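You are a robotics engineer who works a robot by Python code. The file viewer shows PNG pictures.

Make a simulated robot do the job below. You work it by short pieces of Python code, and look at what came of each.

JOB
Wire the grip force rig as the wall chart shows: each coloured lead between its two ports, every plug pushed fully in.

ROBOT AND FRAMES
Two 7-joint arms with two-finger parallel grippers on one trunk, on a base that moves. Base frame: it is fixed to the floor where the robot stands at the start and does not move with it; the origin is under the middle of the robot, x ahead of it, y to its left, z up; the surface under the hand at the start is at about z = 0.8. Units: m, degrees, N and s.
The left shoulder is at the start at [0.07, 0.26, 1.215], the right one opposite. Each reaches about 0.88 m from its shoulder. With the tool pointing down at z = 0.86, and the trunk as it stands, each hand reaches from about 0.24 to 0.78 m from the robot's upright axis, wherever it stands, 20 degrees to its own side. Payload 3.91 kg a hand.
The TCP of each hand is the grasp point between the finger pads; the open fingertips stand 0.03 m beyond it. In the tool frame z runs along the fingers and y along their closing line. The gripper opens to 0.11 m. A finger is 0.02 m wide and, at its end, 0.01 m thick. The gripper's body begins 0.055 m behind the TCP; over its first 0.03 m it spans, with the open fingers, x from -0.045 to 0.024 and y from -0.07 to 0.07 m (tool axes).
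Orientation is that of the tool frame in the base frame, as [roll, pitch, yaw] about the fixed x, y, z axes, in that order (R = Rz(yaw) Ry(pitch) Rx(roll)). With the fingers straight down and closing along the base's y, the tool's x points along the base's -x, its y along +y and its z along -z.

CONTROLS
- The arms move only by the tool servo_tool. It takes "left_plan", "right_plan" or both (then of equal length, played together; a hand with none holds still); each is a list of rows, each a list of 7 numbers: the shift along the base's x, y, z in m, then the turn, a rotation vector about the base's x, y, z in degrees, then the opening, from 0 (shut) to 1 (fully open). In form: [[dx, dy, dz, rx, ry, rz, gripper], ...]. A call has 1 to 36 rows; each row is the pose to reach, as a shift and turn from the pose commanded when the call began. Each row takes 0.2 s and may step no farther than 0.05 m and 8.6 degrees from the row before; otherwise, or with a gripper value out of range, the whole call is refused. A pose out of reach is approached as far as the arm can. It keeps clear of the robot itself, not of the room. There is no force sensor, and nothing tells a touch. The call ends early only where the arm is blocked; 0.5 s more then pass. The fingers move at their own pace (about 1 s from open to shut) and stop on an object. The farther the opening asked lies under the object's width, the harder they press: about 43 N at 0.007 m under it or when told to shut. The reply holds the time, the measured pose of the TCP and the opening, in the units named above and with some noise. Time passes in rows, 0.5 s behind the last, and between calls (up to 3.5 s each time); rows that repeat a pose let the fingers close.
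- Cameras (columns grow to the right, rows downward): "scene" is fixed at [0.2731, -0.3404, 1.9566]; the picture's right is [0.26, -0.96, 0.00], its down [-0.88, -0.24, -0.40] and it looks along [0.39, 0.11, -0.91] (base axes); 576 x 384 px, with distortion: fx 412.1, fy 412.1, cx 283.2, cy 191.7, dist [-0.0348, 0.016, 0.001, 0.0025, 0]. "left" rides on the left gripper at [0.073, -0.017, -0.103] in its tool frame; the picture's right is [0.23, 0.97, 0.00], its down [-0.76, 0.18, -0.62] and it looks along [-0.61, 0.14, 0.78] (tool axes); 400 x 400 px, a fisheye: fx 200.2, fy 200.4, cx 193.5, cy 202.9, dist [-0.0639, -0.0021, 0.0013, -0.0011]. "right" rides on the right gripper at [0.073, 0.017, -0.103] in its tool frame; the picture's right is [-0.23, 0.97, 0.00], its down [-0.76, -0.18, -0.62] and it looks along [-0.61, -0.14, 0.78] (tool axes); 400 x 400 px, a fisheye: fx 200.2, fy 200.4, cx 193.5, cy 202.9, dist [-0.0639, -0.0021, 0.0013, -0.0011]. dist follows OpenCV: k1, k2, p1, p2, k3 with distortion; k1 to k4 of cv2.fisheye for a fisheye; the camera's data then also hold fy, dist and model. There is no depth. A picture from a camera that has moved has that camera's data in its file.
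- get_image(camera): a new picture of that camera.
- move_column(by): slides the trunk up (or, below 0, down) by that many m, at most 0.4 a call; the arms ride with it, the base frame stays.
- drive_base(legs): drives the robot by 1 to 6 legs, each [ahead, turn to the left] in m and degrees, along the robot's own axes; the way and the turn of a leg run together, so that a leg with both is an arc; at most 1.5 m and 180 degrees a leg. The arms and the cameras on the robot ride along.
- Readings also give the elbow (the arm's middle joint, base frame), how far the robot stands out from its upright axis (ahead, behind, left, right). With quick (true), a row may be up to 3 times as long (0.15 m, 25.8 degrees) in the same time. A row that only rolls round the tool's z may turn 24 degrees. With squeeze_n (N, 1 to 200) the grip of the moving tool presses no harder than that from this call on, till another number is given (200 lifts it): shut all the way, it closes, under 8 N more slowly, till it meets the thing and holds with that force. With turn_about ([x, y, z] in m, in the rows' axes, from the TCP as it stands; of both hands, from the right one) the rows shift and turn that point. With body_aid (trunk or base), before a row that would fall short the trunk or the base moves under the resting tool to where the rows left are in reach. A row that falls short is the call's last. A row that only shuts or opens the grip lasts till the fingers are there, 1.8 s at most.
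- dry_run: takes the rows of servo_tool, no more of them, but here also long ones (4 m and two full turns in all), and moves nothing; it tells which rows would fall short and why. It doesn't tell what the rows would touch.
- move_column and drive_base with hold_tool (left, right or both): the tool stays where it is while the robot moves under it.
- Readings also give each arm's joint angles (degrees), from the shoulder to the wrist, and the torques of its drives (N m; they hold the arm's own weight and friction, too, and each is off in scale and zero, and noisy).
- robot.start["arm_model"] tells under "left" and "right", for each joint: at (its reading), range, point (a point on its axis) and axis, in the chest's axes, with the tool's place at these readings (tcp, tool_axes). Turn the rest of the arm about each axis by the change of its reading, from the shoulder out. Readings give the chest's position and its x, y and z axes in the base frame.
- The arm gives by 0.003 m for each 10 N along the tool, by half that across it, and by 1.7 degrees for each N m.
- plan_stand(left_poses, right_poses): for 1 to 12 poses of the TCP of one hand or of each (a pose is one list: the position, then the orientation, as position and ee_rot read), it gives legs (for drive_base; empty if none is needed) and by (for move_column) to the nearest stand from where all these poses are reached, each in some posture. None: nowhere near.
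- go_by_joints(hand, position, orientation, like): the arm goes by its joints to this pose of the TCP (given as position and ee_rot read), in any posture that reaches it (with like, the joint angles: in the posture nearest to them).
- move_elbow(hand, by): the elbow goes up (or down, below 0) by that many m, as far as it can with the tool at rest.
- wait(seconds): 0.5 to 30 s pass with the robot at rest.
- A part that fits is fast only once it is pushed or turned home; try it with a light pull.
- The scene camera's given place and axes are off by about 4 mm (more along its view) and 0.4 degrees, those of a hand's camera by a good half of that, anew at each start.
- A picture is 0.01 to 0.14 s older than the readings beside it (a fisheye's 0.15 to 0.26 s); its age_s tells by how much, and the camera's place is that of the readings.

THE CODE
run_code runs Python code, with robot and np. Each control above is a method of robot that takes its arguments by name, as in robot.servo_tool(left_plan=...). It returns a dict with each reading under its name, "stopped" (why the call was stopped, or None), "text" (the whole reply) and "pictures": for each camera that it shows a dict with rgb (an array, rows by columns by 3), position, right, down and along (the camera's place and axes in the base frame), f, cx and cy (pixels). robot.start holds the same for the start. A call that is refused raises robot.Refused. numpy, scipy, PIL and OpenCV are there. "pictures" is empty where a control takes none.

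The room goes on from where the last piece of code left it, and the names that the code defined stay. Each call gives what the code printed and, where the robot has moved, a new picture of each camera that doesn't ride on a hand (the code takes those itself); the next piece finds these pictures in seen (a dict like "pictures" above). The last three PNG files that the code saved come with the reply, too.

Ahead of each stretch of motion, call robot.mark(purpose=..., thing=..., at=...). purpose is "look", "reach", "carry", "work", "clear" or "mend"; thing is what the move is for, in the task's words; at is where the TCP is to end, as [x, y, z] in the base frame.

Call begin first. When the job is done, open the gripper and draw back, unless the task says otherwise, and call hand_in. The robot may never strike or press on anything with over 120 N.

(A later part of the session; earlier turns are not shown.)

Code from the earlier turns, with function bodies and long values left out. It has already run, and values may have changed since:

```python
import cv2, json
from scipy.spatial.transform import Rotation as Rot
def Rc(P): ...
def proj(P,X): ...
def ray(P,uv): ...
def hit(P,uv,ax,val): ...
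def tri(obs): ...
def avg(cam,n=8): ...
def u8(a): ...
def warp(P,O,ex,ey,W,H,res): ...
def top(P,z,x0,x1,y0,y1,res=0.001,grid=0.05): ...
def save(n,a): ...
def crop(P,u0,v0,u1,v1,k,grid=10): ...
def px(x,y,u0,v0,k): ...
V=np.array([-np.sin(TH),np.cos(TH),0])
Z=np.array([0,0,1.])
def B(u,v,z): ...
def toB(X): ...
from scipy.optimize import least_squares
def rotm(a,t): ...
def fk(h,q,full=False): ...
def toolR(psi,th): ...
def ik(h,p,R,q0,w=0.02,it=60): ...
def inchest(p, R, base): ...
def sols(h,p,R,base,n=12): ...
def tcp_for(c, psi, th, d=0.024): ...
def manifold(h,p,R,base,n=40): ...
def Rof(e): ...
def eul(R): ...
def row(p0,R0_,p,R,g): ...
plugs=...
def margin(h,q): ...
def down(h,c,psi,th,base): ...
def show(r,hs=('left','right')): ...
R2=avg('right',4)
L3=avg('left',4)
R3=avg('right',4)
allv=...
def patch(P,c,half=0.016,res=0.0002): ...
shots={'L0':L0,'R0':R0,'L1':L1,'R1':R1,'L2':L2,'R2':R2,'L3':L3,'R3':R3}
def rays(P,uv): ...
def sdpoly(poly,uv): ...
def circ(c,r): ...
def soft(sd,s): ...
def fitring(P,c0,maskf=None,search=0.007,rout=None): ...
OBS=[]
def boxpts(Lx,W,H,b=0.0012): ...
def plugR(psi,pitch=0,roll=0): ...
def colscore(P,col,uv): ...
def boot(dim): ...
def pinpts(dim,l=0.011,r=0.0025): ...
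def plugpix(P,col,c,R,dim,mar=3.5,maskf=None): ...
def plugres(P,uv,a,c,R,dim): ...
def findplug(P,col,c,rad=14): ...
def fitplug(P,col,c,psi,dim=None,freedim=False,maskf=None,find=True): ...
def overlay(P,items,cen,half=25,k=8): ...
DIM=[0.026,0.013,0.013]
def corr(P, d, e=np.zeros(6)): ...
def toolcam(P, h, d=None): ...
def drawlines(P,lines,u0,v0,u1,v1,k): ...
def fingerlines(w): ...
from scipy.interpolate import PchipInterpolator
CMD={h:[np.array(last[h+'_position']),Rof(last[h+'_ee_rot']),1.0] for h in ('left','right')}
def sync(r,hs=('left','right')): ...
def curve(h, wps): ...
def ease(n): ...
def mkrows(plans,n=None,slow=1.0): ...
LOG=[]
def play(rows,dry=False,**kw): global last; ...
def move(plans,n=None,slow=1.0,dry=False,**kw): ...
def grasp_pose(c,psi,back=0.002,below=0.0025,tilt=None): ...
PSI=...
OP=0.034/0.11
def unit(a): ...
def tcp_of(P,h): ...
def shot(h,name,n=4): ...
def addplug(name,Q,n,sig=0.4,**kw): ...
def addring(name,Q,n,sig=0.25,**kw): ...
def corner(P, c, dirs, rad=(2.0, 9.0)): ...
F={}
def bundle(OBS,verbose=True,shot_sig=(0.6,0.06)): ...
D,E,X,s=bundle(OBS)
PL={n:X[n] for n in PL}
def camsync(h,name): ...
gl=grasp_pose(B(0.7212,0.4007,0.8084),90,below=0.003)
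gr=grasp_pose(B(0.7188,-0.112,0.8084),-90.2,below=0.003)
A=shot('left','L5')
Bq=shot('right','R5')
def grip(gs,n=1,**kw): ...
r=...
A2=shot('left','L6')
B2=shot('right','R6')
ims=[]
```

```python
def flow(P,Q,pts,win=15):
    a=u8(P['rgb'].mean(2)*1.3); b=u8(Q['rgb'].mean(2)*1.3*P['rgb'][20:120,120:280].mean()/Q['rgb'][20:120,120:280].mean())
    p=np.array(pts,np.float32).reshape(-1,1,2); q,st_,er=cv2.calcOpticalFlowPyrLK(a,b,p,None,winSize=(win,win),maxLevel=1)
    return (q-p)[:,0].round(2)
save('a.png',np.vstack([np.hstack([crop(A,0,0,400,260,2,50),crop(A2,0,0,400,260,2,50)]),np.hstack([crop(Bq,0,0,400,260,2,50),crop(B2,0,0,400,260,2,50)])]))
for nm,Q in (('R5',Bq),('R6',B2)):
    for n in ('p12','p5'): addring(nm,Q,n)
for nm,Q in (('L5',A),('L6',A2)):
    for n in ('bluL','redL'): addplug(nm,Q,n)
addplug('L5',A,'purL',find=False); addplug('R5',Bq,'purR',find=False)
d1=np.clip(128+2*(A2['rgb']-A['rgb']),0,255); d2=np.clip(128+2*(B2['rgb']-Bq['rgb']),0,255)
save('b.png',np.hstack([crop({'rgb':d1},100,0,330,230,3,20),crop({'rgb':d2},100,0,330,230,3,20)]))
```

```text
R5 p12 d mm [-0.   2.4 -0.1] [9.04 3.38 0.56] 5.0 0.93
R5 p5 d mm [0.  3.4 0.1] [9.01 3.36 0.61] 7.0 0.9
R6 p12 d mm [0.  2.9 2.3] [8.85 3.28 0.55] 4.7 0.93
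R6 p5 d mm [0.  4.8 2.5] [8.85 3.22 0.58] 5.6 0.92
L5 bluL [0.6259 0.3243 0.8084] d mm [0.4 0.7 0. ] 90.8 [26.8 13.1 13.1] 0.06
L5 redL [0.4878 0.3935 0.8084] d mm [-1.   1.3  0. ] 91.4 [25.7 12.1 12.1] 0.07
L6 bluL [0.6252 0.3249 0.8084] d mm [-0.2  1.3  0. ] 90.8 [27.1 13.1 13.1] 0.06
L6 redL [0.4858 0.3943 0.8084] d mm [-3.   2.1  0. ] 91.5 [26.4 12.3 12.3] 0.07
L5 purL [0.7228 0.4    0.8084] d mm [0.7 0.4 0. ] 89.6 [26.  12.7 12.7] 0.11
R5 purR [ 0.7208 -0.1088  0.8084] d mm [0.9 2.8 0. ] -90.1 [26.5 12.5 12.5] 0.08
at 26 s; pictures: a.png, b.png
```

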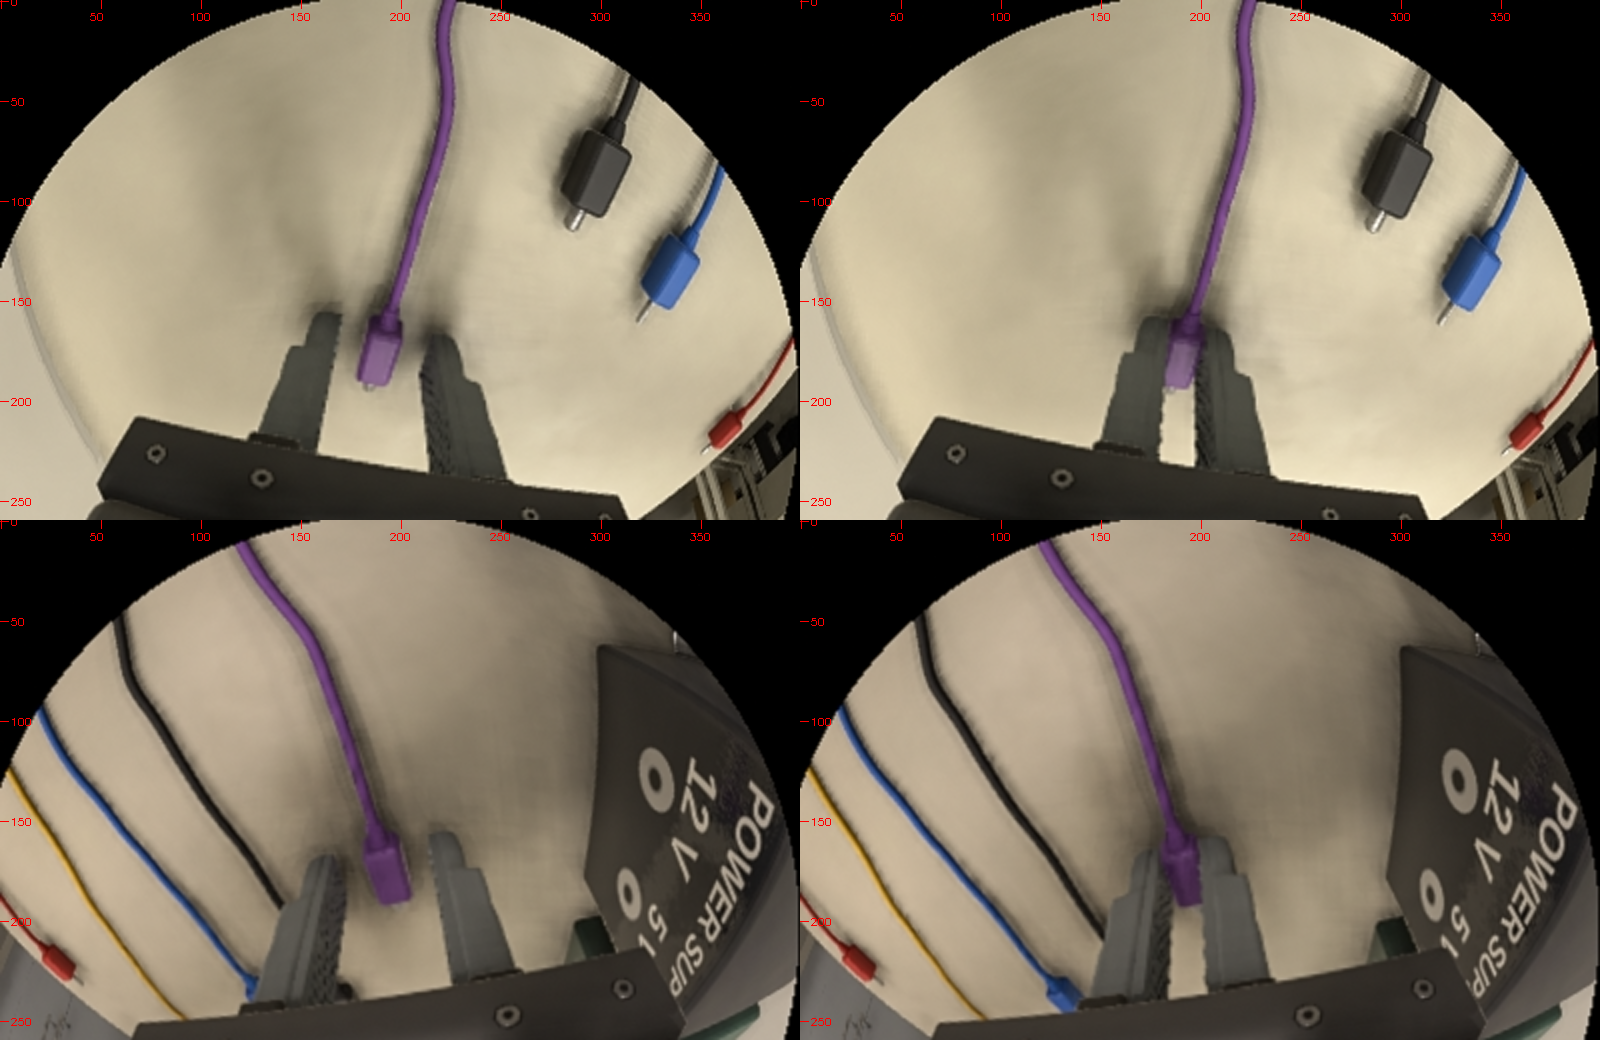

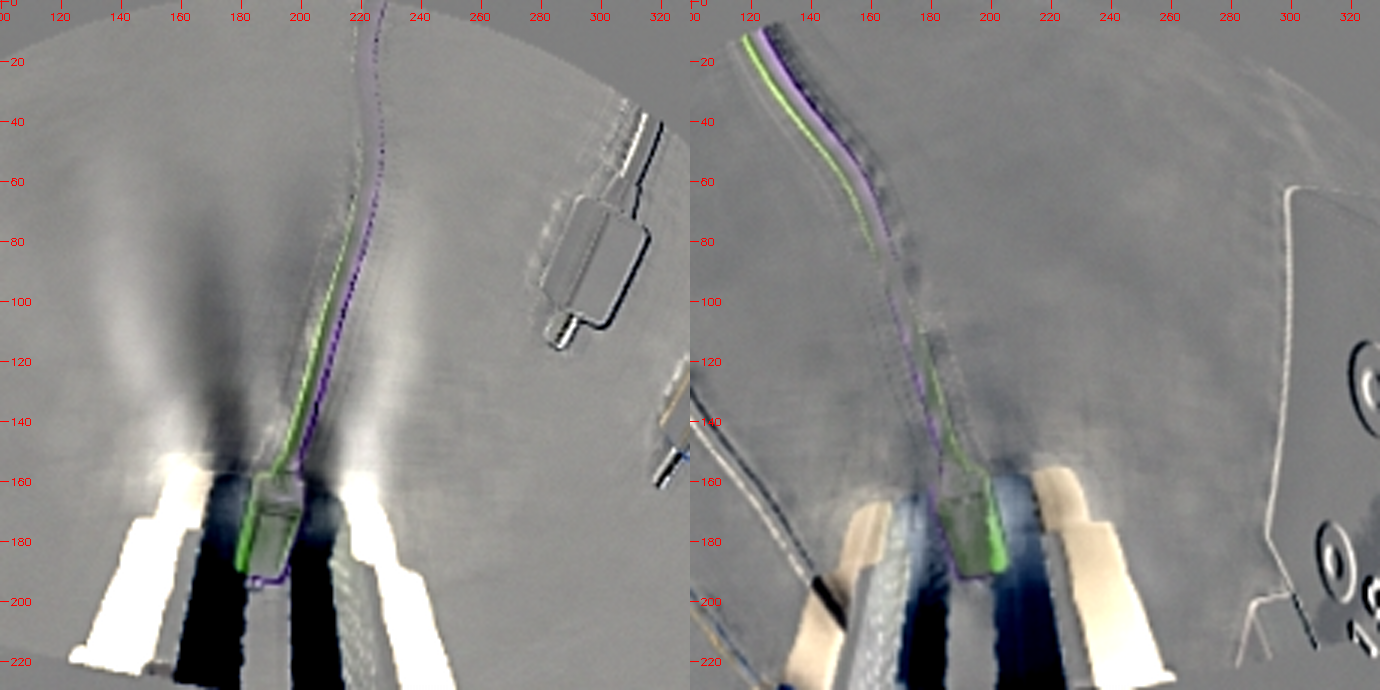

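```python
SIG={'L4':2.0,'R4':2.0,'L5':2.0,'R5':2.0,'L2':1.0,'R2':1.0,'L3':1.0,'R3':1.0,'L1':1.0}
def bundle(OBS,verbose=True,shot_sig=(0.4,0.05)):
    ks=sorted({o[0] for o in OBS}); pn=list(allv); ln=sorted({o[1] for o in OBS if o[1] not in allv})
    sc=np.r_[[1e-3]*3,[np.pi/180]*3]
    def unpack(x):
        d={c:x[6*i:6*i+6]*sc for i,c in enumerate('LRS')}; o=18
        e={k:x[o+6*i:o+6*i+6]*sc for i,k in enumerate(ks)}; o+=6*len(ks)
        u0,sl,zp,zl=x[o:o+4]; o+=4
        X={n:B(0.806+u0*1e-3+sl*1e-3*allv[n],allv[n]+x[o+i]*1e-3,0.835+zp*1e-3) for i,n in enumerate(pn)}; o+=len(pn)
        X.update({n:B(plugs[n[:4]][0]+x[o+2*i]*1e-3,plugs[n[:4]][1]+x[o+2*i+1]*1e-3,0.807+zl*1e-3) for i,n in enumerate(ln)})
        return d,e,X
    N=18+6*len(ks)+4+len(pn)+2*len(ln)+3
    pri=np.r_[[2,2,4],[.22]*3,[2,2,4],[.22]*3,[4,4,8],[.4]*3,np.concatenate([[SIG.get(k,shot_sig[0])]*3+[SIG.get(k,shot_sig[0])*0.12]*3 for k in ks]),[50]*(4+len(pn)+2*len(ln)),[0.5,1,1]]
    grp={k:[o for o in OBS if o[0]==k] for k in ks}
    def res(x):
        d,e,X=unpack(x); r=[]
        for k in ks:
            oo=grp[k]; Q=corr(shots[k],d[k[0]],e[k])
            r.append(((proj(Q,np.array([X[o[1]] for o in oo]))-np.array([o[2] for o in oo]))/np.array([o[3] for o in oo])[:,None]).ravel())
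        for c_,h in (('L','left'),('R','right')):
            Q=toolcam(shots[c_+'4'],h,d[c_])
            r.append(((proj(Q,np.array([[0.01+x[-3]*1e-3,sg*(w/2+x[-1]*1e-3),0.0295+x[-2]*1e-3] for sg,w,uv in F[c_]]))-np.array([f[2] for f in F[c_]]))/0.25).ravel())
        return np.r_[np.concatenate(r),x/pri]
    s=least_squares(res,np.zeros(N),loss='soft_l1',f_scale=2)
    d,e,X=unpack(s.x); sd=np.sqrt(np.diag(np.linalg.inv(s.jac.T@s.jac)))
    if verbose:
        for i,c in enumerate('LRS'): print(c,s.x[6*i:6*i+6].round(2),sd[6*i:6*i+6].round(2))
        o=18+6*len(ks); print('u0,slope,zport,zplug',s.x[o:o+4].round(2),sd[o:o+4].round(2),'finger',s.x[-3:].round(2),'rms',np.sqrt(np.mean(s.fun[:-N]**2)).round(2))
    return d,e,X,s
addplug('R6',B2,'redR'); addplug('R5',Bq,'redR')
D,E,X,s=bundle(OBS)
for k in E: print(k,(toB(E[k][:3])*1e3).round(1),toB(np.degrees(E[k][3:])).round(2), shots[k]['age_s'])
for n in X: print(n,toB(X[n]).round(4))
```

```text
R6 redR [ 0.4943 -0.117   0.8084] d mm [4.8 1.6 0. ] -89.4 [25.7 11.8 11.8] 0.05
R5 redR [ 0.4943 -0.1158  0.8084] d mm [4.8 2.8 0. ] -89.8 [25.5 11.7 11.7] 0.05
L [ 1.67  0.06 -5.61 -0.04  0.21 -0.17] [0.28 0.66 0.65 0.1  0.09 0.07]
R [ 0.2  -1.94 -0.4  -0.37  0.15  0.03] [0.27 0.62 0.63 0.08 0.08 0.07]
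S [ 0.23 -0.96  2.39 -0.14 -0.07 -0.02] [3.13 3.43 1.7  0.17 0.15 0.09]
u0,slope,zport,zplug [-0.54  3.07  4.07 -0.59] [0.49 1.37 0.9  0.83] finger [-0.01 -0.06  0.67] rms 0.47
L0 [-0.1  0.3  0.1] [0.03 0.   0.02] 0.217
L1 [-0.2 -0.7 -0.2] [-0.05  0.02 -0.02] 0.235
L2 [ 0.4 -0.4 -0.2] [-0.02 -0.04 -0.03] 0.232
L3 [-0.6  0.2 -0. ] [0.   0.04 0.06] 0.217
L4 [ 0.8  0.6 -2.6] [-0.04 -0.07 -0.21] 0.227
L5 [-0.3  0.2 -0.6] [-0.03 -0.09  0.  ] 0.208
L6 [ 0.3 -0.3 -0.7] [-0.02 -0.04  0.  ] 0.211
R0 [0.2 0.2 0.1] [ 0.01 -0.04  0.02] 0.213
R1 [0.  0.  0.4] [ 0.01 -0.03 -0.02] 0.197
R2 [ 0.4 -0.8  0.3] [-0.02 -0.02 -0.01] 0.195
R3 [-0.3  1.5  1. ] [ 0.03 -0.01  0.1 ] 0.213
R4 [ 2.5  0.7 -0.8] [0.02 0.05 0.07] 0.19
R5 [ 0.8 -1.   0.6] [-0.01  0.07 -0.03] 0.204
R6 [-0.7 -0.2 -0.1] [-0.    0.03 -0.01] 0.207
S0 [ 0.  0. -0.] [-0.  0.  0.] 0.042
gOUT [0.8061 0.2216 0.8391]
aIN [0.8058 0.1237 0.8391]
a12 [0.8057 0.0769 0.8391]
aOUT [0.8056 0.0299 0.8391]
p12 [ 0.8053 -0.0647  0.8391]
p5 [ 0.8051 -0.1119  0.8391]
CH1 [ 0.8049 -0.1977  0.8391]
CH2 [ 0.8047 -0.2448  0.8391]
CH3 [ 0.8046 -0.2919  0.8391]
lSYNC [ 0.8044 -0.3389  0.8391]
cSYNC [ 0.8041 -0.4249  0.8391]
c5 [ 0.804  -0.4719  0.8391]
blkL [0.6761 0.3048 0.8064]
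blkR [ 0.6742 -0.2072  0.8064]
bluL [0.626  0.3246 0.8064]
bluR [ 0.6308 -0.1875  0.8064]
purL [0.7227 0.4006 0.8064]
purR [ 0.7212 -0.1115  0.8064]
redL [0.4891 0.3931 0.8064]
redR [ 0.4904 -0.1189  0.8064]
yelL [0.5717 0.1315 0.8064]
yelR [ 0.5511 -0.3798  0.8064]
at 26 s; pictures: none, as the robot has not moved
```

```python
PL={n:X[n] for n in PL}; PORT={n:X[n] for n in allv}
ZT=0.8064
from scipy.ndimage import map_coordinates
def edge_along(Q,col,c,R,x0,zoff,rng_=0.006,ys=(-0.002,0.0,0.002)):
    # position (along plug x) of the colour edge on a line at height zoff
    xs=np.arange(-rng_,rng_,0.0001)+x0; prof=0
    I=Q['rgb'].astype(float); S=I.sum(2)+20
    sc={'pur':I[...,1],'blu':I[...,0],'red':I[...,1],'yel':I[...,2],'blk':I[...,1]}[col]
    for y in ys:
        uv=proj(Q,c+np.c_[xs,np.full_like(xs,y),np.full_like(xs,zoff)]@R.T); prof=prof+map_coordinates(sc,[uv[:,1],uv[:,0]],order=3)
    d=np.gradient(prof); w=np.clip(d-0.5*d.max(),0,None); i=d.argmax(); w[np.abs(xs-xs[i])>0.002]=0
    return (xs@w)/w.sum()
HELD={}
def inhand(h,name,n,c0=None,e=None):
    Q=corr(shots[name],D[name[0]]); p,Rt=tcp_of(shots[name],h)
    f=-Rt[:,0].copy(); f[2]=0; f=unit(f); Rp=np.array([f,np.cross(Z,f),Z]).T
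    c=(PL[n] if c0 is None else c0).copy(); c[2]=ZT+(0 if e is None else -e)
    c=c-Rt[:,1]*((c-p)@Rt[:,1])
    x=edge_along(Q,n[:3],c,Rp,0.0125,0.0060,ys=(-0.003,0.003)); c=c+f*(x-0.0127)
    HELD[h]=dict(n=n,c=Rt.T@(c-p),R=Rt.T@Rp)
    print(h,n,'in tool mm',(HELD[h]['c']*1e3).round(1),'shift',round((x-0.0127)*1e3,1),'tcp z',p[2].round(4))
    return overlay(Q,[(c+boxpts(*DIM)@Rp.T,(0,255,0)),(c+pinpts(DIM,0.010,0.00275)@Rp.T,(0,255,255))],proj(Q,c),35,10)
save('a.png',np.hstack([inhand('left','L6','purL',e=-0.0004),inhand('right','R6','purR')]))
camsync('left','L6'); camsync('right','R6')
PANEL=-0.18
def pose_for(h,c,psi,pitch=0):
    R=plugR(psi,pitch)@HELD[h]['R'].T; return c-R@HELD[h]['c'],R
NRM=plugR(PANEL)[:,0]
def port_pose(h,port,gap,off=(0,0)):
    # gap: distance from the plug body's front face to the panel
    return pose_for(h,PORT[port]-NRM*(gap+0.013)+off[0]*V+off[1]*Z,PANEL)
def W(h,u,v,z,psi,g=0): return pose_for(h,B(u,v,z),psi)+(g,)
def ease(n):
    t=np.arange(1,n+1)/n; s=3*t*t-2*t**3; s2=1-(1-t)**2*(1+t*0.0)
    a=np.cumsum(np.minimum(np.minimum((np.arange(n)+0.7)/2.0,1.0),((n-np.arange(n)-0.55)/3.0)**1.6)); return a/a[-1]
print(ease(10).round(3),ease(4).round(3))
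carry={'left':[W('left',0.722,0.392,0.845,90),W('left',0.722,0.25,0.868,75),W('left',0.73,0.0,0.865,25),W('left',0.745,-0.10,0.848,3),port_pose('left','p5',0.022)+(0,)],
       'right':[W('right',0.721,-0.112,0.845,-90),W('right',0.722,-0.235,0.868,-88),W('right',0.73,-0.47,0.865,-78),W('right',0.735,-0.555,0.85,-70),W('right',0.738,-0.565,0.845,-68)]}
def mkrows2(plans,n):
    # all hands share the timing of their way points
    cs={}; ds=[]
    for h,wps in plans.items():
        p0,R0_,g0=CMD[h]; Wp=[(p0,R0_,g0)]+list(wps)
        Y=np.c_[np.array([w[0] for w in Wp])-p0,np.array([Rot.from_matrix(w[1]@R0_.T).as_rotvec(degrees=True) for w in Wp]),[w[2] for w in Wp]]
        cs[h]=Y; ds.append(np.maximum(np.linalg.norm(np.diff(Y[:,:3],axis=0),axis=1)/0.04,np.linalg.norm(np.diff(Y[:,3:6],axis=0),axis=1)/7))
    d=np.maximum(np.max(ds,0),1.0); s=np.r_[0,np.cumsum(d)]/d.sum()
    while True:
        rows={h:PchipInterpolator(s,Y)(ease(n)) for h,Y in cs.items()}; ok=True
        for h,r_ in rows.items():
            r_[:,6]=np.clip(r_[:,6],0,1); a=np.vstack([np.zeros(7),r_]); Rr=Rot.from_rotvec(a[:,3:6],degrees=True)
            if np.linalg.norm(np.diff(a[:,:3],axis=0),axis=1).max()>0.049 or np.degrees((Rr[1:]*Rr[:-1].inv()).magnitude()).max()>8.4: ok=False
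        if ok: return rows
        n+=1
rows=mkrows2(carry,24)
def rears(rows):
    out=[]
    for i in range(len(rows['left'])):
        q=[]
        for h in ('left','right'):
            e=rows[h][i]; R=Rot.from_rotvec(e[3:6],degrees=True).as_matrix()@CMD[h][1]; q.append(CMD[h][0]+e[:3]+R@(HELD[h]['c']-HELD[h]['R'][:,0]*0.023))
        out.append(np.linalg.norm(q[0]-q[1]))
    return np.round(out,3)
print(rears(rows))
play(rows,dry=True)
move({'left':carry['left']+[port_pose('left','p5',-0.008)+(0,)]},dry=True)
```

```text
left purL in tool mm [-4.1 -0.  28.6] shift 2.5 tcp z 0.834
right purR in tool mm [-1.2  0.  28.3] shift 0.2 tcp z 0.8338
[0.048 0.165 0.302 0.439 0.577 0.714 0.851 0.951 0.993 1.   ] [0.244 0.749 0.966 1.   ]
[0.467 0.46  0.45  0.445 0.443 0.441 0.44  0.438 0.437 0.437 0.437 0.437
 0.438 0.438 0.439 0.438 0.438 0.437 0.437 0.435 0.431 0.432 0.432 0.432]
dry 24 rows: every row is in reach
dry 20 rows: left hand would fall short: row 12, 13, 14, 15, 16, 17, 18, 19, 20 (row 12: the arm would meet the other arm; short by 0.014 m and 3.0 degrees; the last pose is in reach with the trunk moved by -0.15 m; with body_aid the robot looks for a place from which the rows are in reach)
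at 26 s; pictures: scene, a.png
```

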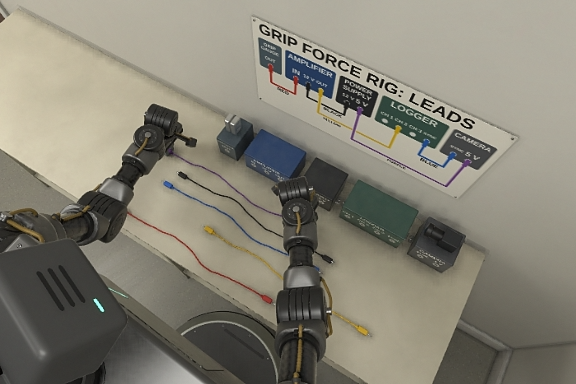

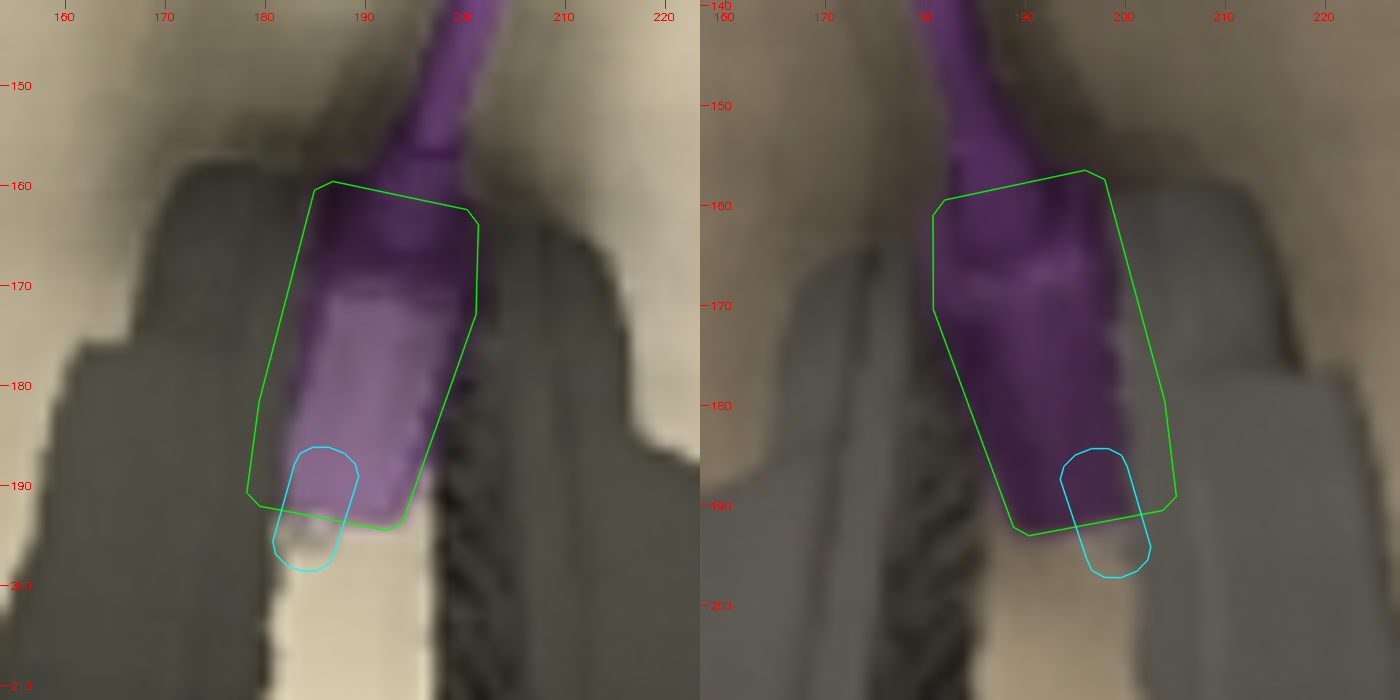

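```python
t1={'left':carry['left']+[port_pose('left','p5',-0.008)+(0,)]*3,'right':carry['right']+[carry['right'][-1],port_pose('right','c5',0.022)+(0,),port_pose('right','c5',-0.008)+(0,)]}
play(mkrows2(t1,30),dry=True)
```

```text
Traceback (most recent call last):
  File "code30", line 3, in <module>
    play(mkrows2(t1,30),dry=True)
    ~~~~^^^^^^^^^^^^^^^^^^^^^^^^^
  File "code21", line 36, in play
    r=robot.dry_run(**args); print('dry',len(next(iter(rows.values()))),'rows:',r['text']); return r
Refused: the rows must be a list of 1 to 36 entries
at 26 s; pictures: none, as the robot has not moved
```

```python
def drywp(plans):
    rows={h:np.array([row(CMD[h][0],CMD[h][1],*w) for w in wps]) for h,wps in plans.items()}
    return play(rows,dry=True)
_=drywp(t1)
```

```text
dry 8 rows: every row is in reach
at 26 s; pictures: scene
```

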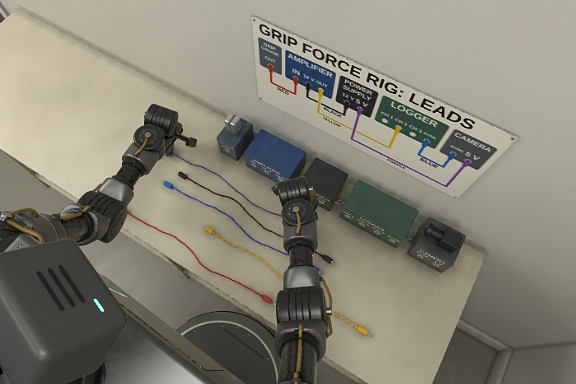

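```python
def hold(rows,k=1): return {h:np.vstack([r_]+[r_[-1:]]*k) for h,r_ in rows.items()}
robot.mark(purpose='carry',thing='purple lead to power supply 5 V',at=list(carry['left'][-1][0]))
r=play(hold(rows))
A=shot('left','L7'); Bq=shot('right','R7')
save('a.png',np.hstack([crop(A,0,0,400,400,2,0),crop(Bq,0,0,400,400,2,0)]))
def heldpose(h,name):
    p,Rt=tcp_of(shots[name],h); return p+Rt@HELD[h]['c'],Rt@HELD[h]['R']
def heldview(h,name,port=None,half=35,k=10):
    Q=corr(shots[name],D[name[0]]); c,Rp=heldpose(h,name); pw=HELD[h]['n'][:3] in('pur','blk')
    it=[(c+boxpts(*DIM)@Rp.T,(0,255,0)),(c+pinpts(DIM,*((0.010,0.00275) if pw else (0.014,0.00175)))@Rp.T,(0,255,255))]
    if port: it+=[(circ(PORT[port],0.009),(255,0,0)),(circ(PORT[port],0.003),(255,0,0))]
    return overlay(Q,it,proj(Q,c+Rp[:,0]*0.014),half,k)
save('b.png',np.hstack([heldview('left','L7','p5'),heldview('right','R7')]))
```

```text
left uvz [ 0.7583 -0.1129  0.8649] meas-cmd mm [-1.9 -1.1 -1.3] deg [0.02 0.09 0.38] w 0.0127 q [35, -12, -36, 51, -16, -77, 56]
right uvz [ 0.7342 -0.5579  0.8724] meas-cmd mm [-1.2  0.4 -0. ] deg [0.27 0.05 0.01] w 0.013 q [28, 19, 8, 61, -31, -83, 81]
t 31.8 chest z 1.3913
L7 tcp [ 0.7589 -0.1119  0.8646] -cmd mm [-1.3 -0.1 -1.6] deg [-0.05  0.06  0.36]
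R7 tcp [ 0.7352 -0.5571  0.8724] -cmd mm [-0.1  1.2 -0. ] deg [ 0.27 -0.07  0.14]
at 32 s; pictures: scene, a.png, b.png
```

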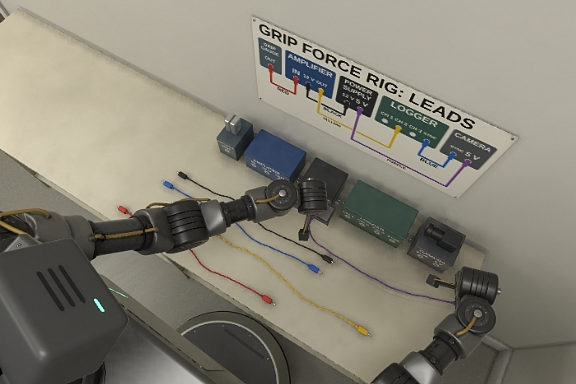

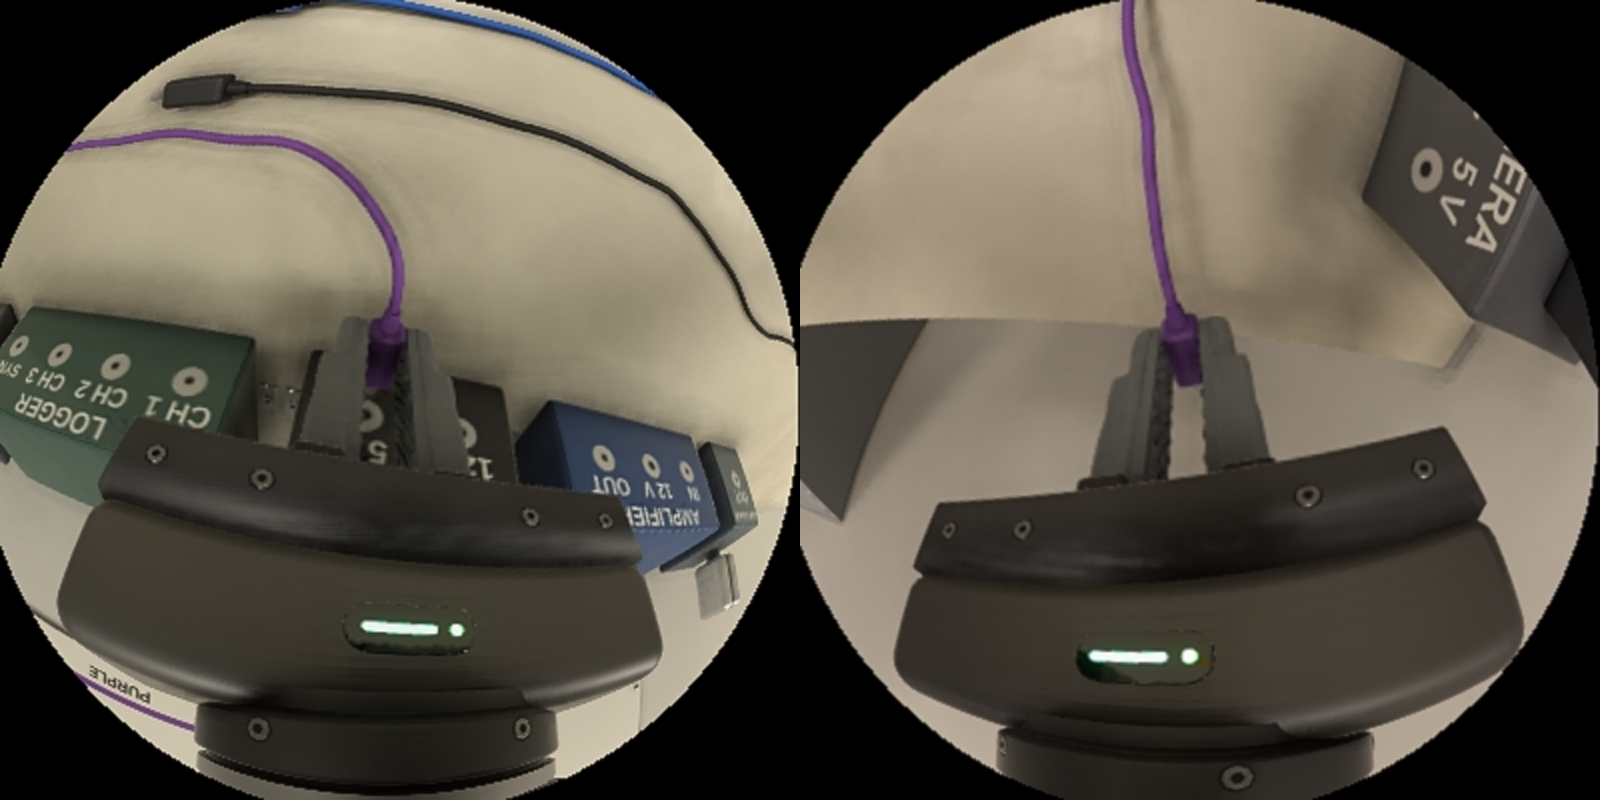

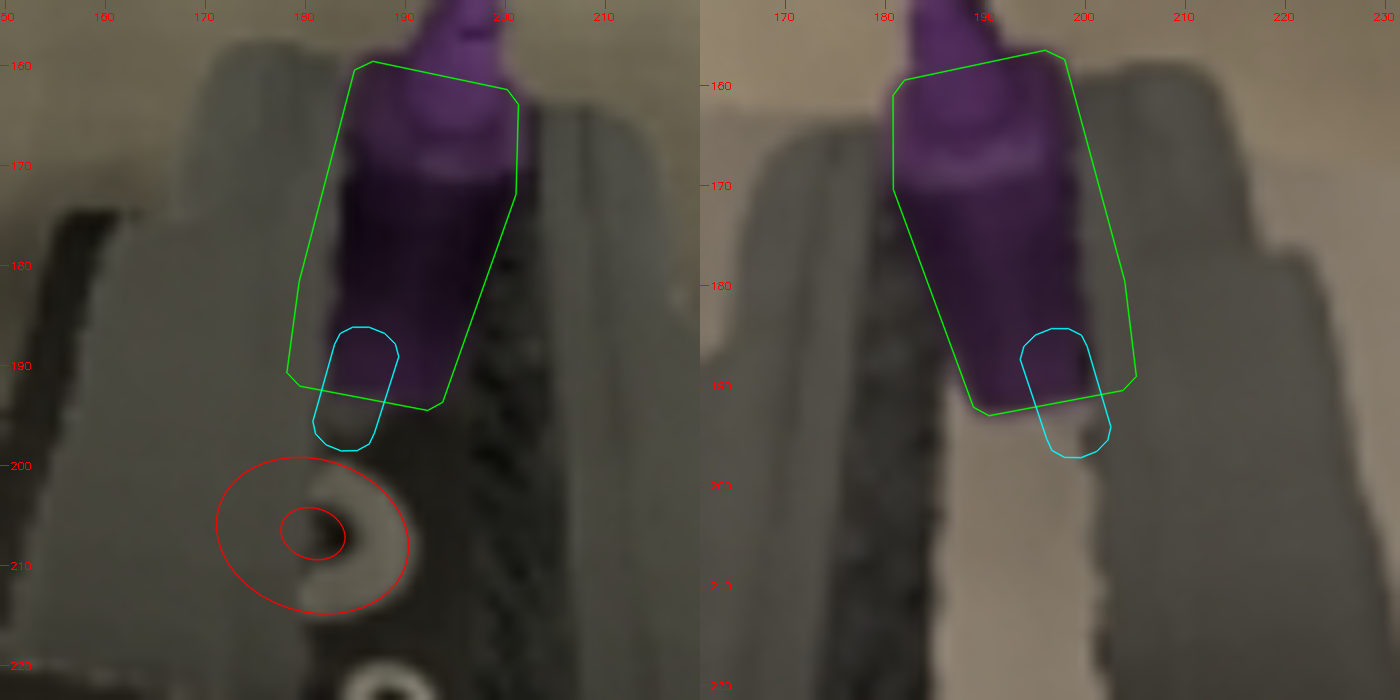

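```python
def gapmask(h):
    Q=toolcam(shots[h[0].upper()+'4'],h,D[h[0].upper()]); w=0.0128/2+0.0003
    polys=[proj(Q,np.array([[x,s_*y,z] for x in(-0.0105,0.0105) for y,z in((w,0.03),(w+0.0105,0.03),(w,-0.05),(w+0.018,0.003),(w+0.02,-0.05))])) for s_ in(-1,1)]
    return lambda uv:(sdpoly(polys[0],uv)>1.3)&(sdpoly(polys[1],uv)>1.3)
for n in ('CH1','CH2','CH3','aOUT','a12','aIN'): addring('L7',A,n,sig=0.2)
addring('R7',Bq,'c5')
def fitring2(P,c0,maskf,rout,rin):
    g=P['rgb'].mean(2); c=c0.copy()
    for it in range(2):
        big=proj(P,circ(c,0.0115)); lo=np.floor(big.min(0)-2).astype(int); hi=np.ceil(big.max(0)+2).astype(int)
        uu,vv=np.meshgrid(np.arange(lo[0],hi[0]+1),np.arange(lo[1],hi[1]+1)); uv=np.c_[uu.ravel(),vv.ravel()].astype(float)
        uv=uv[(sdpoly(big,uv)<0.5)&maskf(uv)]; I=g[uv[:,1].astype(int),uv[:,0].astype(int)]
        def res(x):
            cc=c+x[0]*1e-3*V+x[1]*1e-3*Z
            a=soft(sdpoly(proj(P,circ(cc,x[2]*1e-3)),uv),0.55); b=soft(sdpoly(proj(P,circ(cc,x[3]*1e-3)),uv),0.55)
            A_=np.c_[1-a,a-b,b]; w=np.linalg.lstsq(A_,I,rcond=None)[0]
            return np.r_[A_@w-I,(x[2]-rout)*60,(x[3]-rin)*30]
        s_=least_squares(res,[0,0,rout,rin],loss='soft_l1',f_scale=4); c=c+s_.x[0]*1e-3*V+s_.x[1]*1e-3*Z
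    print('partial ring d mm',(toB(c-c0)*1e3).round(2),s_.x[2:].round(2),len(uv),np.sqrt(np.mean(s_.fun**2)).round(1))
    return proj(P,c)
uv=fitring2(A,PORT['p5'],gapmask('left'),9.0,3.3); OBS.append(('L7','p5',uv,0.3))
D,E,X,s=bundle(OBS)
PL={n:X[n] for n in PL}; PORT={n:X[n] for n in allv}
for k in ('L6','R6','L7','R7'): print(k,(toB(E[k][:3])*1e3).round(1),toB(np.degrees(E[k][3:])).round(2))
print(toB(PORT['p5']),toB(PORT['c5']),toB(PL['purL']))
Q=corr(shots['L7'],D['L'],E['L7'])
print([(o[1],(proj(Q,X[o[1]])-o[2]).round(2)) for o in OBS if o[0]=='L7'])
```

```text
L7 CH1 d mm [-0.   0.8  0. ] [9.14 2.39 0.67] 4.4 0.93
L7 CH2 d mm [0.  1.2 0. ] [9.11 2.43 0.55] 4.1 0.93
L7 CH3 d mm [0.  1.6 0. ] [9.11 2.37 0.46] 4.3 0.93
L7 aOUT d mm [0.  1.1 0.1] [9.13 2.58 0.5 ] 5.0 0.92
L7 a12 d mm [-0.   1.7  0. ] [9.23 3.49 0.51] 5.3 0.86
L7 aIN d mm [-0.   2.4  0.2] [9.2  2.22 0.5 ] 5.1 0.89
R7 c5 d mm [0.  2.  1.6] [9.03 3.32 0.61] 5.0 0.89
partial ring d mm [ 0.    0.77 -0.05] [9.07 3.38] 176 3.8
L [ 1.83  0.24 -5.59 -0.02  0.16 -0.21] [0.25 0.64 0.62 0.1  0.08 0.05]
R [ 0.04 -1.82 -0.24 -0.35  0.22  0.01] [0.25 0.59 0.58 0.08 0.07 0.07]
S [ 0.85 -0.88  3.69 -0.13 -0.11 -0.07] [3.1  3.41 1.56 0.17 0.15 0.08]
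u0,slope,zport,zplug [-0.84  1.7   4.49 -0.41] [0.38 0.95 0.81 0.8 ] finger [-0.1  -0.09  0.65] rms 0.47
L6 [ 0.2 -0.3 -0.5] [-0.02 -0.03  0.01]
R6 [-0.6 -0.1 -0. ] [-0.    0.03 -0.01]
L7 [ 0.  -0.2  0.1] [-0.03 -0.   -0.02]
R7 [-0.2 -0.3 -0.2] [-0.01  0.01 -0.01]
[ 0.80497097 -0.11143271  0.83949394] [ 0.80435409 -0.47042704  0.83949394] [0.72246716 0.40052427 0.80658899]
[('CH1', array([0.03, 0.03])), ('CH2', array([-0.04, -0.  ])), ('CH3', array([-0.12, -0.02])), ('aOUT', array([ 0.06, -0.02])), ('a12', array([-0.04,  0.02])), ('aIN', array([-0.14, -0.08])), ('p5', array([0.04, 0.09]))]
at 32 s; pictures: none, as the robot has not moved
```

```python
ZT=PL['purL'][2]
inhand('left','L6','purL',e=-0.0004); inhand('right','R6','purR')
def actual(h,name):
    # tool pose of a shot, with the shot's fitted error
    e=E.get(name,np.zeros(6)); return tcp_of(corr(shots[name],np.zeros(6),e),h)
def report(h,name,port):
    p,Rt=actual(h,name); c=p+Rt@HELD[h]['c']; Rp=Rt@HELD[h]['R']; tip=c+Rp[:,0]*(0.013+(0.010 if HELD[h]['n'][:3] in('pur','blk') else 0.014))
    d=toB(tip-PORT[port]); a=toB(Rp[:,0])
    print(name,port,'gap mm %.1f'%((PORT[port]-c)@NRM*1e3-13),'tip off v,z mm',(d[1:]*1e3).round(2),'yaw,pitch',np.degrees(a[1:]).round(2))
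def aim(h,name,p,R):
    # command that brings the actual tool (as in shot) to p,R
    pa,Ra=actual(h,name); return CMD[h][0]+(p-pa),(R@Ra.T)@CMD[h][1]
PANEL=-0.1; NRM=plugR(PANEL)[:,0]
report('left','L7','p5')
p,R=aim('left','L7',*port_pose('left','p5',0.0125))
robot.mark(purpose='work',thing='purple plug into power supply 5 V',at=list(port_pose('left','p5',0)[0]))
r=play(hold(mkrows2({'left':[(p,R,0)]},3)))
def locate(h,name,rings,port=None,rin=3.35,n=4):
    Q=shot(h,name,n); obs=[]
    for k in rings:
        uv,x,e,sc=fitring(Q,PORT[k],search=0.004)
        if sc>0.8 and e<9: obs.append((k,uv,0.15))
        else: print('skip',k,sc,e)
    if port: obs.append((port,fitring2(Q,PORT[port],gapmask(h),9.1,rin),0.3))
    def res(x):
        Q=corr(shots[name],D[name[0]],x*np.r_[[1e-3]*3,[np.pi/180]*3])
        return np.r_[np.concatenate([(proj(Q,PORT[k])-uv)/sg for k,uv,sg in obs]),x/np.r_[[.6]*3,[.05]*3]]
    s_=least_squares(res,np.zeros(6),loss='soft_l1',f_scale=2); E[name]=s_.x*np.r_[[1e-3]*3,[np.pi/180]*3]
    print('shot err',toB(s_.x[:3]).round(2),toB(s_.x[3:]).round(2),'res px',(s_.fun[:-6]*0.15).round(2))
    for k,uv,sg in obs: OBS.append((name,k,uv,sg*1.4))
locate('left','L8',['CH1','CH2','CH3','aOUT','a12','aIN']); report('left','L8','p5')
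save('b.png',heldview('left','L8','p5',30,14))
```

```text
left purL in tool mm [-4.1 -0.  28.4] shift 2.5 tcp z 0.834
right purR in tool mm [-1.2  0.  28.1] shift 0.3 tcp z 0.8338
L7 p5 gap mm 23.2 tip off v,z mm [-0.69 -1.76] yaw,pitch [ 0.15 -0.06]
left uvz [ 0.7697 -0.1116  0.8674] meas-cmd mm [-1.2 -0.6 -0.6] deg [ 0.04 -0.35  0.16] w 0.0127 q [37, -13, -36, 48, -16, -75, 56]
right uvz [ 0.7339 -0.5578  0.8725] meas-cmd mm [-1.4  0.5  0.1] deg [0.27 0.05 0.01] w 0.013 q [28, 19, 8, 61, -31, -83, 81]
t 32.6 chest z 1.3913
L8 tcp [ 0.77   -0.1113  0.8671] -cmd mm [-0.9 -0.4 -0.9] deg [ 0.17 -0.36  0.06]
shot err [-0.86 -0.75 -1.18] [-0.06  0.02 -0.02] res px [ 0.04 -0.   -0.02  0.01 -0.09 -0.02  0.06 -0.02 -0.03  0.01 -0.1  -0.09]
L8 p5 gap mm 12.9 tip off v,z mm [-0.88 -0.37] yaw,pitch [-0.39  0.39]
at 33 s; pictures: scene, b.png
```

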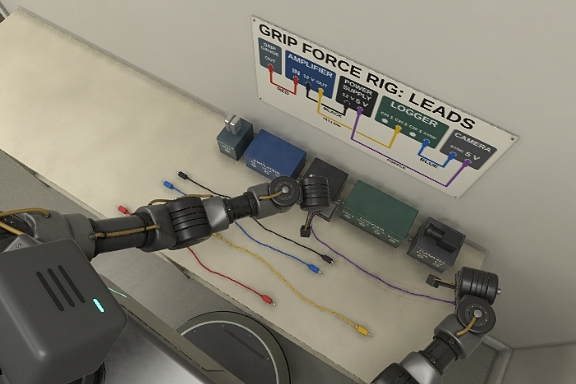

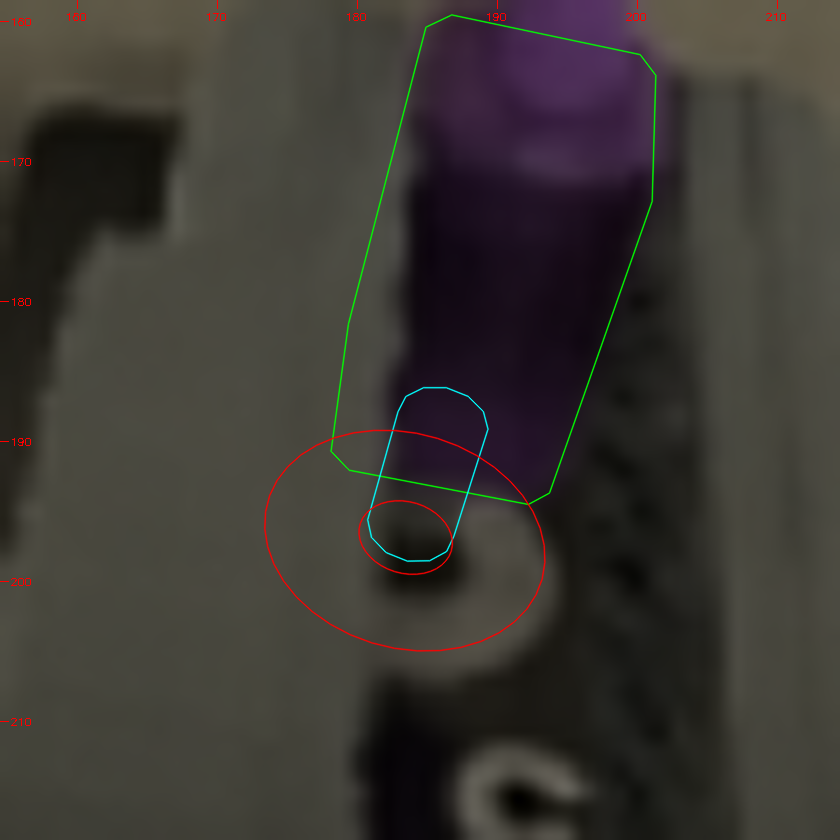

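```python
for i in range(3):
    g=robot.get_image(camera='left'); P=g['pictures']['left']; print(toB(tcp_of(P,'left')[0]).round(4),P['age_s'],g['text'])
OBS=[o for o in OBS if o[0]!='L8']
locate('left','L8b',['CH1','CH2','CH3','aOUT','a12','aIN']); report('left','L8b','p5')
print(LOG[-1]['text'])
```

```text
[ 0.77   -0.1113  0.8671] 0.232 taken
[ 0.77   -0.1113  0.8671] 0.232 taken
[ 0.77   -0.1113  0.8671] 0.232 taken
L8b tcp [ 0.77   -0.1113  0.8671] -cmd mm [-0.9 -0.4 -0.9] deg [ 0.17 -0.36  0.06]
shot err [-0.86 -0.75 -1.18] [-0.06  0.02 -0.02] res px [ 0.04  0.   -0.02  0.01 -0.09 -0.02  0.05 -0.02 -0.03  0.01 -0.1  -0.09]
L8b p5 gap mm 12.9 tip off v,z mm [-0.88 -0.37] yaw,pitch [-0.39  0.39]
time_s: 32.6
left_position: [0.7108, -0.3157, 0.8674]
left_ee_rot: [179.8, 12.3, 164.0]
left_grip_width: 0.0127
left_joint angles: [36.7, -12.6, -36.0, 48.1, -16.0, -75.0, 55.5]
left_joint torques: [22.69, -7.25, 1.91, 6.23, 0.26, 0.09, -0.04]
left_elbow: [0.5054, -0.0518, 1.1129]
right_position: [0.5556, -0.7356, 0.8725]
right_ee_rot: [180.0, 11.9, 96.3]
right_grip_width: 0.013
right_joint angles: [27.5, 18.7, 8.1, 61.4, -31.0, -83.1, 80.8]
right_joint torques: [16.27, 8.77, 1.68, 6.69, 0.17, -0.09, 0.15]
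right_elbow: [0.2873, -0.5531, 1.0877]
left joints allow a turn about the tool's z of: [340.0, -10.0]
trunk travel left (down, up): [-0.9, 0.04]
robot x, y, heading: [0.1582, -0.1061, -18.7]
stands out: [0.632, 0.284, 0.328, 0.509]
chest position: [0.1603, -0.1059, 1.3913]
chest axes: [[0.9478, -0.3188, -0.0001], [0.3188, 0.9478, 0.0002], [0.0001, -0.0002, 1.0]]
at 33 s; pictures: none, as the robot has not moved
```

```python
OBS=[o for o in OBS if o[0]!='L8b']
r=robot.wait(seconds=0.5); print(r['time_s'],toB(r['left_position']))
locate('left','L8c',['CH1','CH2','CH3','aOUT','a12','aIN']); report('left','L8c','p5')
print(toB(tcp_of(robot.get_image(camera='right')['pictures']['right'],'right')[0]))
```

```text
33.1 [ 0.76951732 -0.11163311  0.8674    ]
L8c tcp [ 0.7699 -0.1113  0.8671] -cmd mm [-1.  -0.4 -0.9] deg [ 0.18 -0.35  0.08]
shot err [ 0.28 -0.49 -0.96] [-0.08  0.01 -0.01] res px [ 0.05  0.04 -0.01  0.02 -0.07 -0.02  0.05  0.   -0.04 -0.03 -0.13 -0.11]
L8c p5 gap mm 11.8 tip off v,z mm [-0.61 -0.14] yaw,pitch [-0.36  0.4 ]
[ 0.73509238 -0.55708349  0.87249509]
at 33 s; pictures: scene
```

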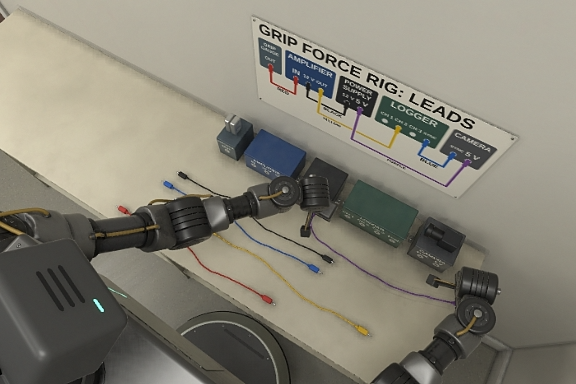

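```python
def nudge(h,steps,g=0):
    # steps: list of (du along the port axis, dv, dz) in mm, from the present command
    return play({h:np.array([list(1e-3*(s_[0]*NRM+s_[1]*V+s_[2]*Z))+[0,0,0,g] for s_ in steps])})
r=nudge('left',[(1,0.5,0.1),(3,0.5,0.1),(5,0.5,0.1),(6,0.5,0.1),(6,0.5,0.1)])
locate('left','L9',['CH1','CH2','CH3','aOUT','a12','aIN']); report('left','L9','p5')
print(r['left_joint torques'])
save('b.png',heldview('left','L9','p5',30,14))
```

```text
left uvz [ 0.7744 -0.1109  0.8662] meas-cmd mm [-2.5 -0.4 -1.9] deg [ 0.04 -0.05  0.26] w 0.0127 q [38, -13, -36, 46, -16, -74, 55]
right uvz [ 0.734  -0.5579  0.8724] meas-cmd mm [-1.3  0.5 -0. ] deg [0.27 0.05 0.01] w 0.013 q [28, 19, 8, 61, -31, -83, 81]
t 34.2 chest z 1.3913
L9 tcp [ 0.7753 -0.1097  0.8659] -cmd mm [-1.6  0.7 -2.2] deg [ 0.16 -0.05  0.12]
shot err [-1.   -1.44 -0.71] [-0.    0.02 -0.07] res px [-0.02  0.01 -0.   -0.05 -0.04 -0.07  0.01  0.01 -0.01  0.04 -0.09 -0.03]
L9 p5 gap mm 7.8 tip off v,z mm [ 0.05 -1.25] yaw,pitch [-0.39  0.09]
[27.34, -7.52, 1.91, 6.91, 0.6, 0.5, -0.07]
at 34 s; pictures: scene, b.png
```

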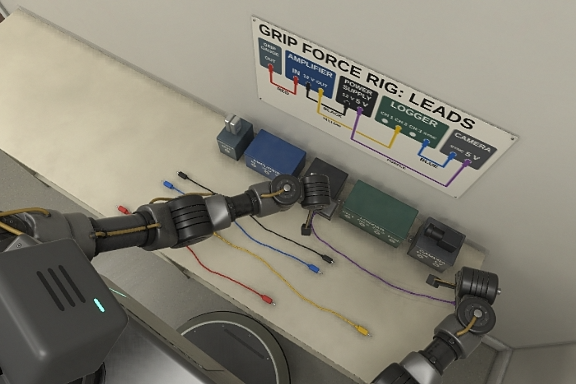

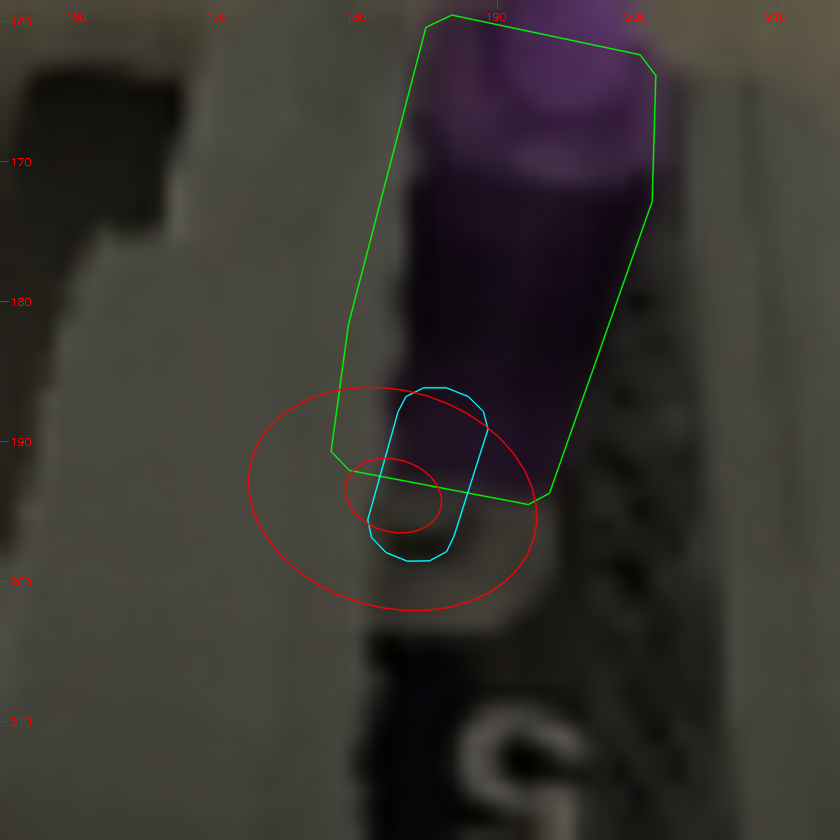

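```python
r=nudge('left',[(2,0,0.5),(4,0,0.6),(6,0,0.6),(7,0,0.6),(7,0,0.6)])
locate('left','L10',['CH1','CH2','CH3','aOUT','a12','aIN']); report('left','L10','p5')
print(r['left_joint torques'])
save('b.png',heldview('left','L10','p5',30,14))
```

```text
left uvz [ 0.7787 -0.1099  0.8653] meas-cmd mm [-5.2  0.6 -3.4] deg [0.14 0.45 0.08] w 0.0127 q [39, -14, -35, 43, -16, -73, 54]
right uvz [ 0.7334 -0.5582  0.8722] meas-cmd mm [-1.9  0.2 -0.2] deg [0.27 0.05 0.01] w 0.013 q [28, 19, 8, 61, -31, -83, 81]
t 35.3 chest z 1.3892
L10 tcp [ 0.7781 -0.1112  0.8671] -cmd mm [-5.8 -0.7 -1.5] deg [0.08 0.42 0.13]
shot err [ 0.27  0.01 -1.81] [ 0.04  0.01 -0.11] res px [ 0.03  0.01  0.02 -0.07 -0.02 -0.09  0.03  0.06 -0.06  0.04 -0.11  0.01]
L10 p5 gap mm 3.9 tip off v,z mm [ 0.   -1.37] yaw,pitch [-0.41 -0.38]
[33.18, -5.97, 2.41, 7.98, 1.64, 1.31, -0.12]
at 35 s; pictures: scene, b.png
```

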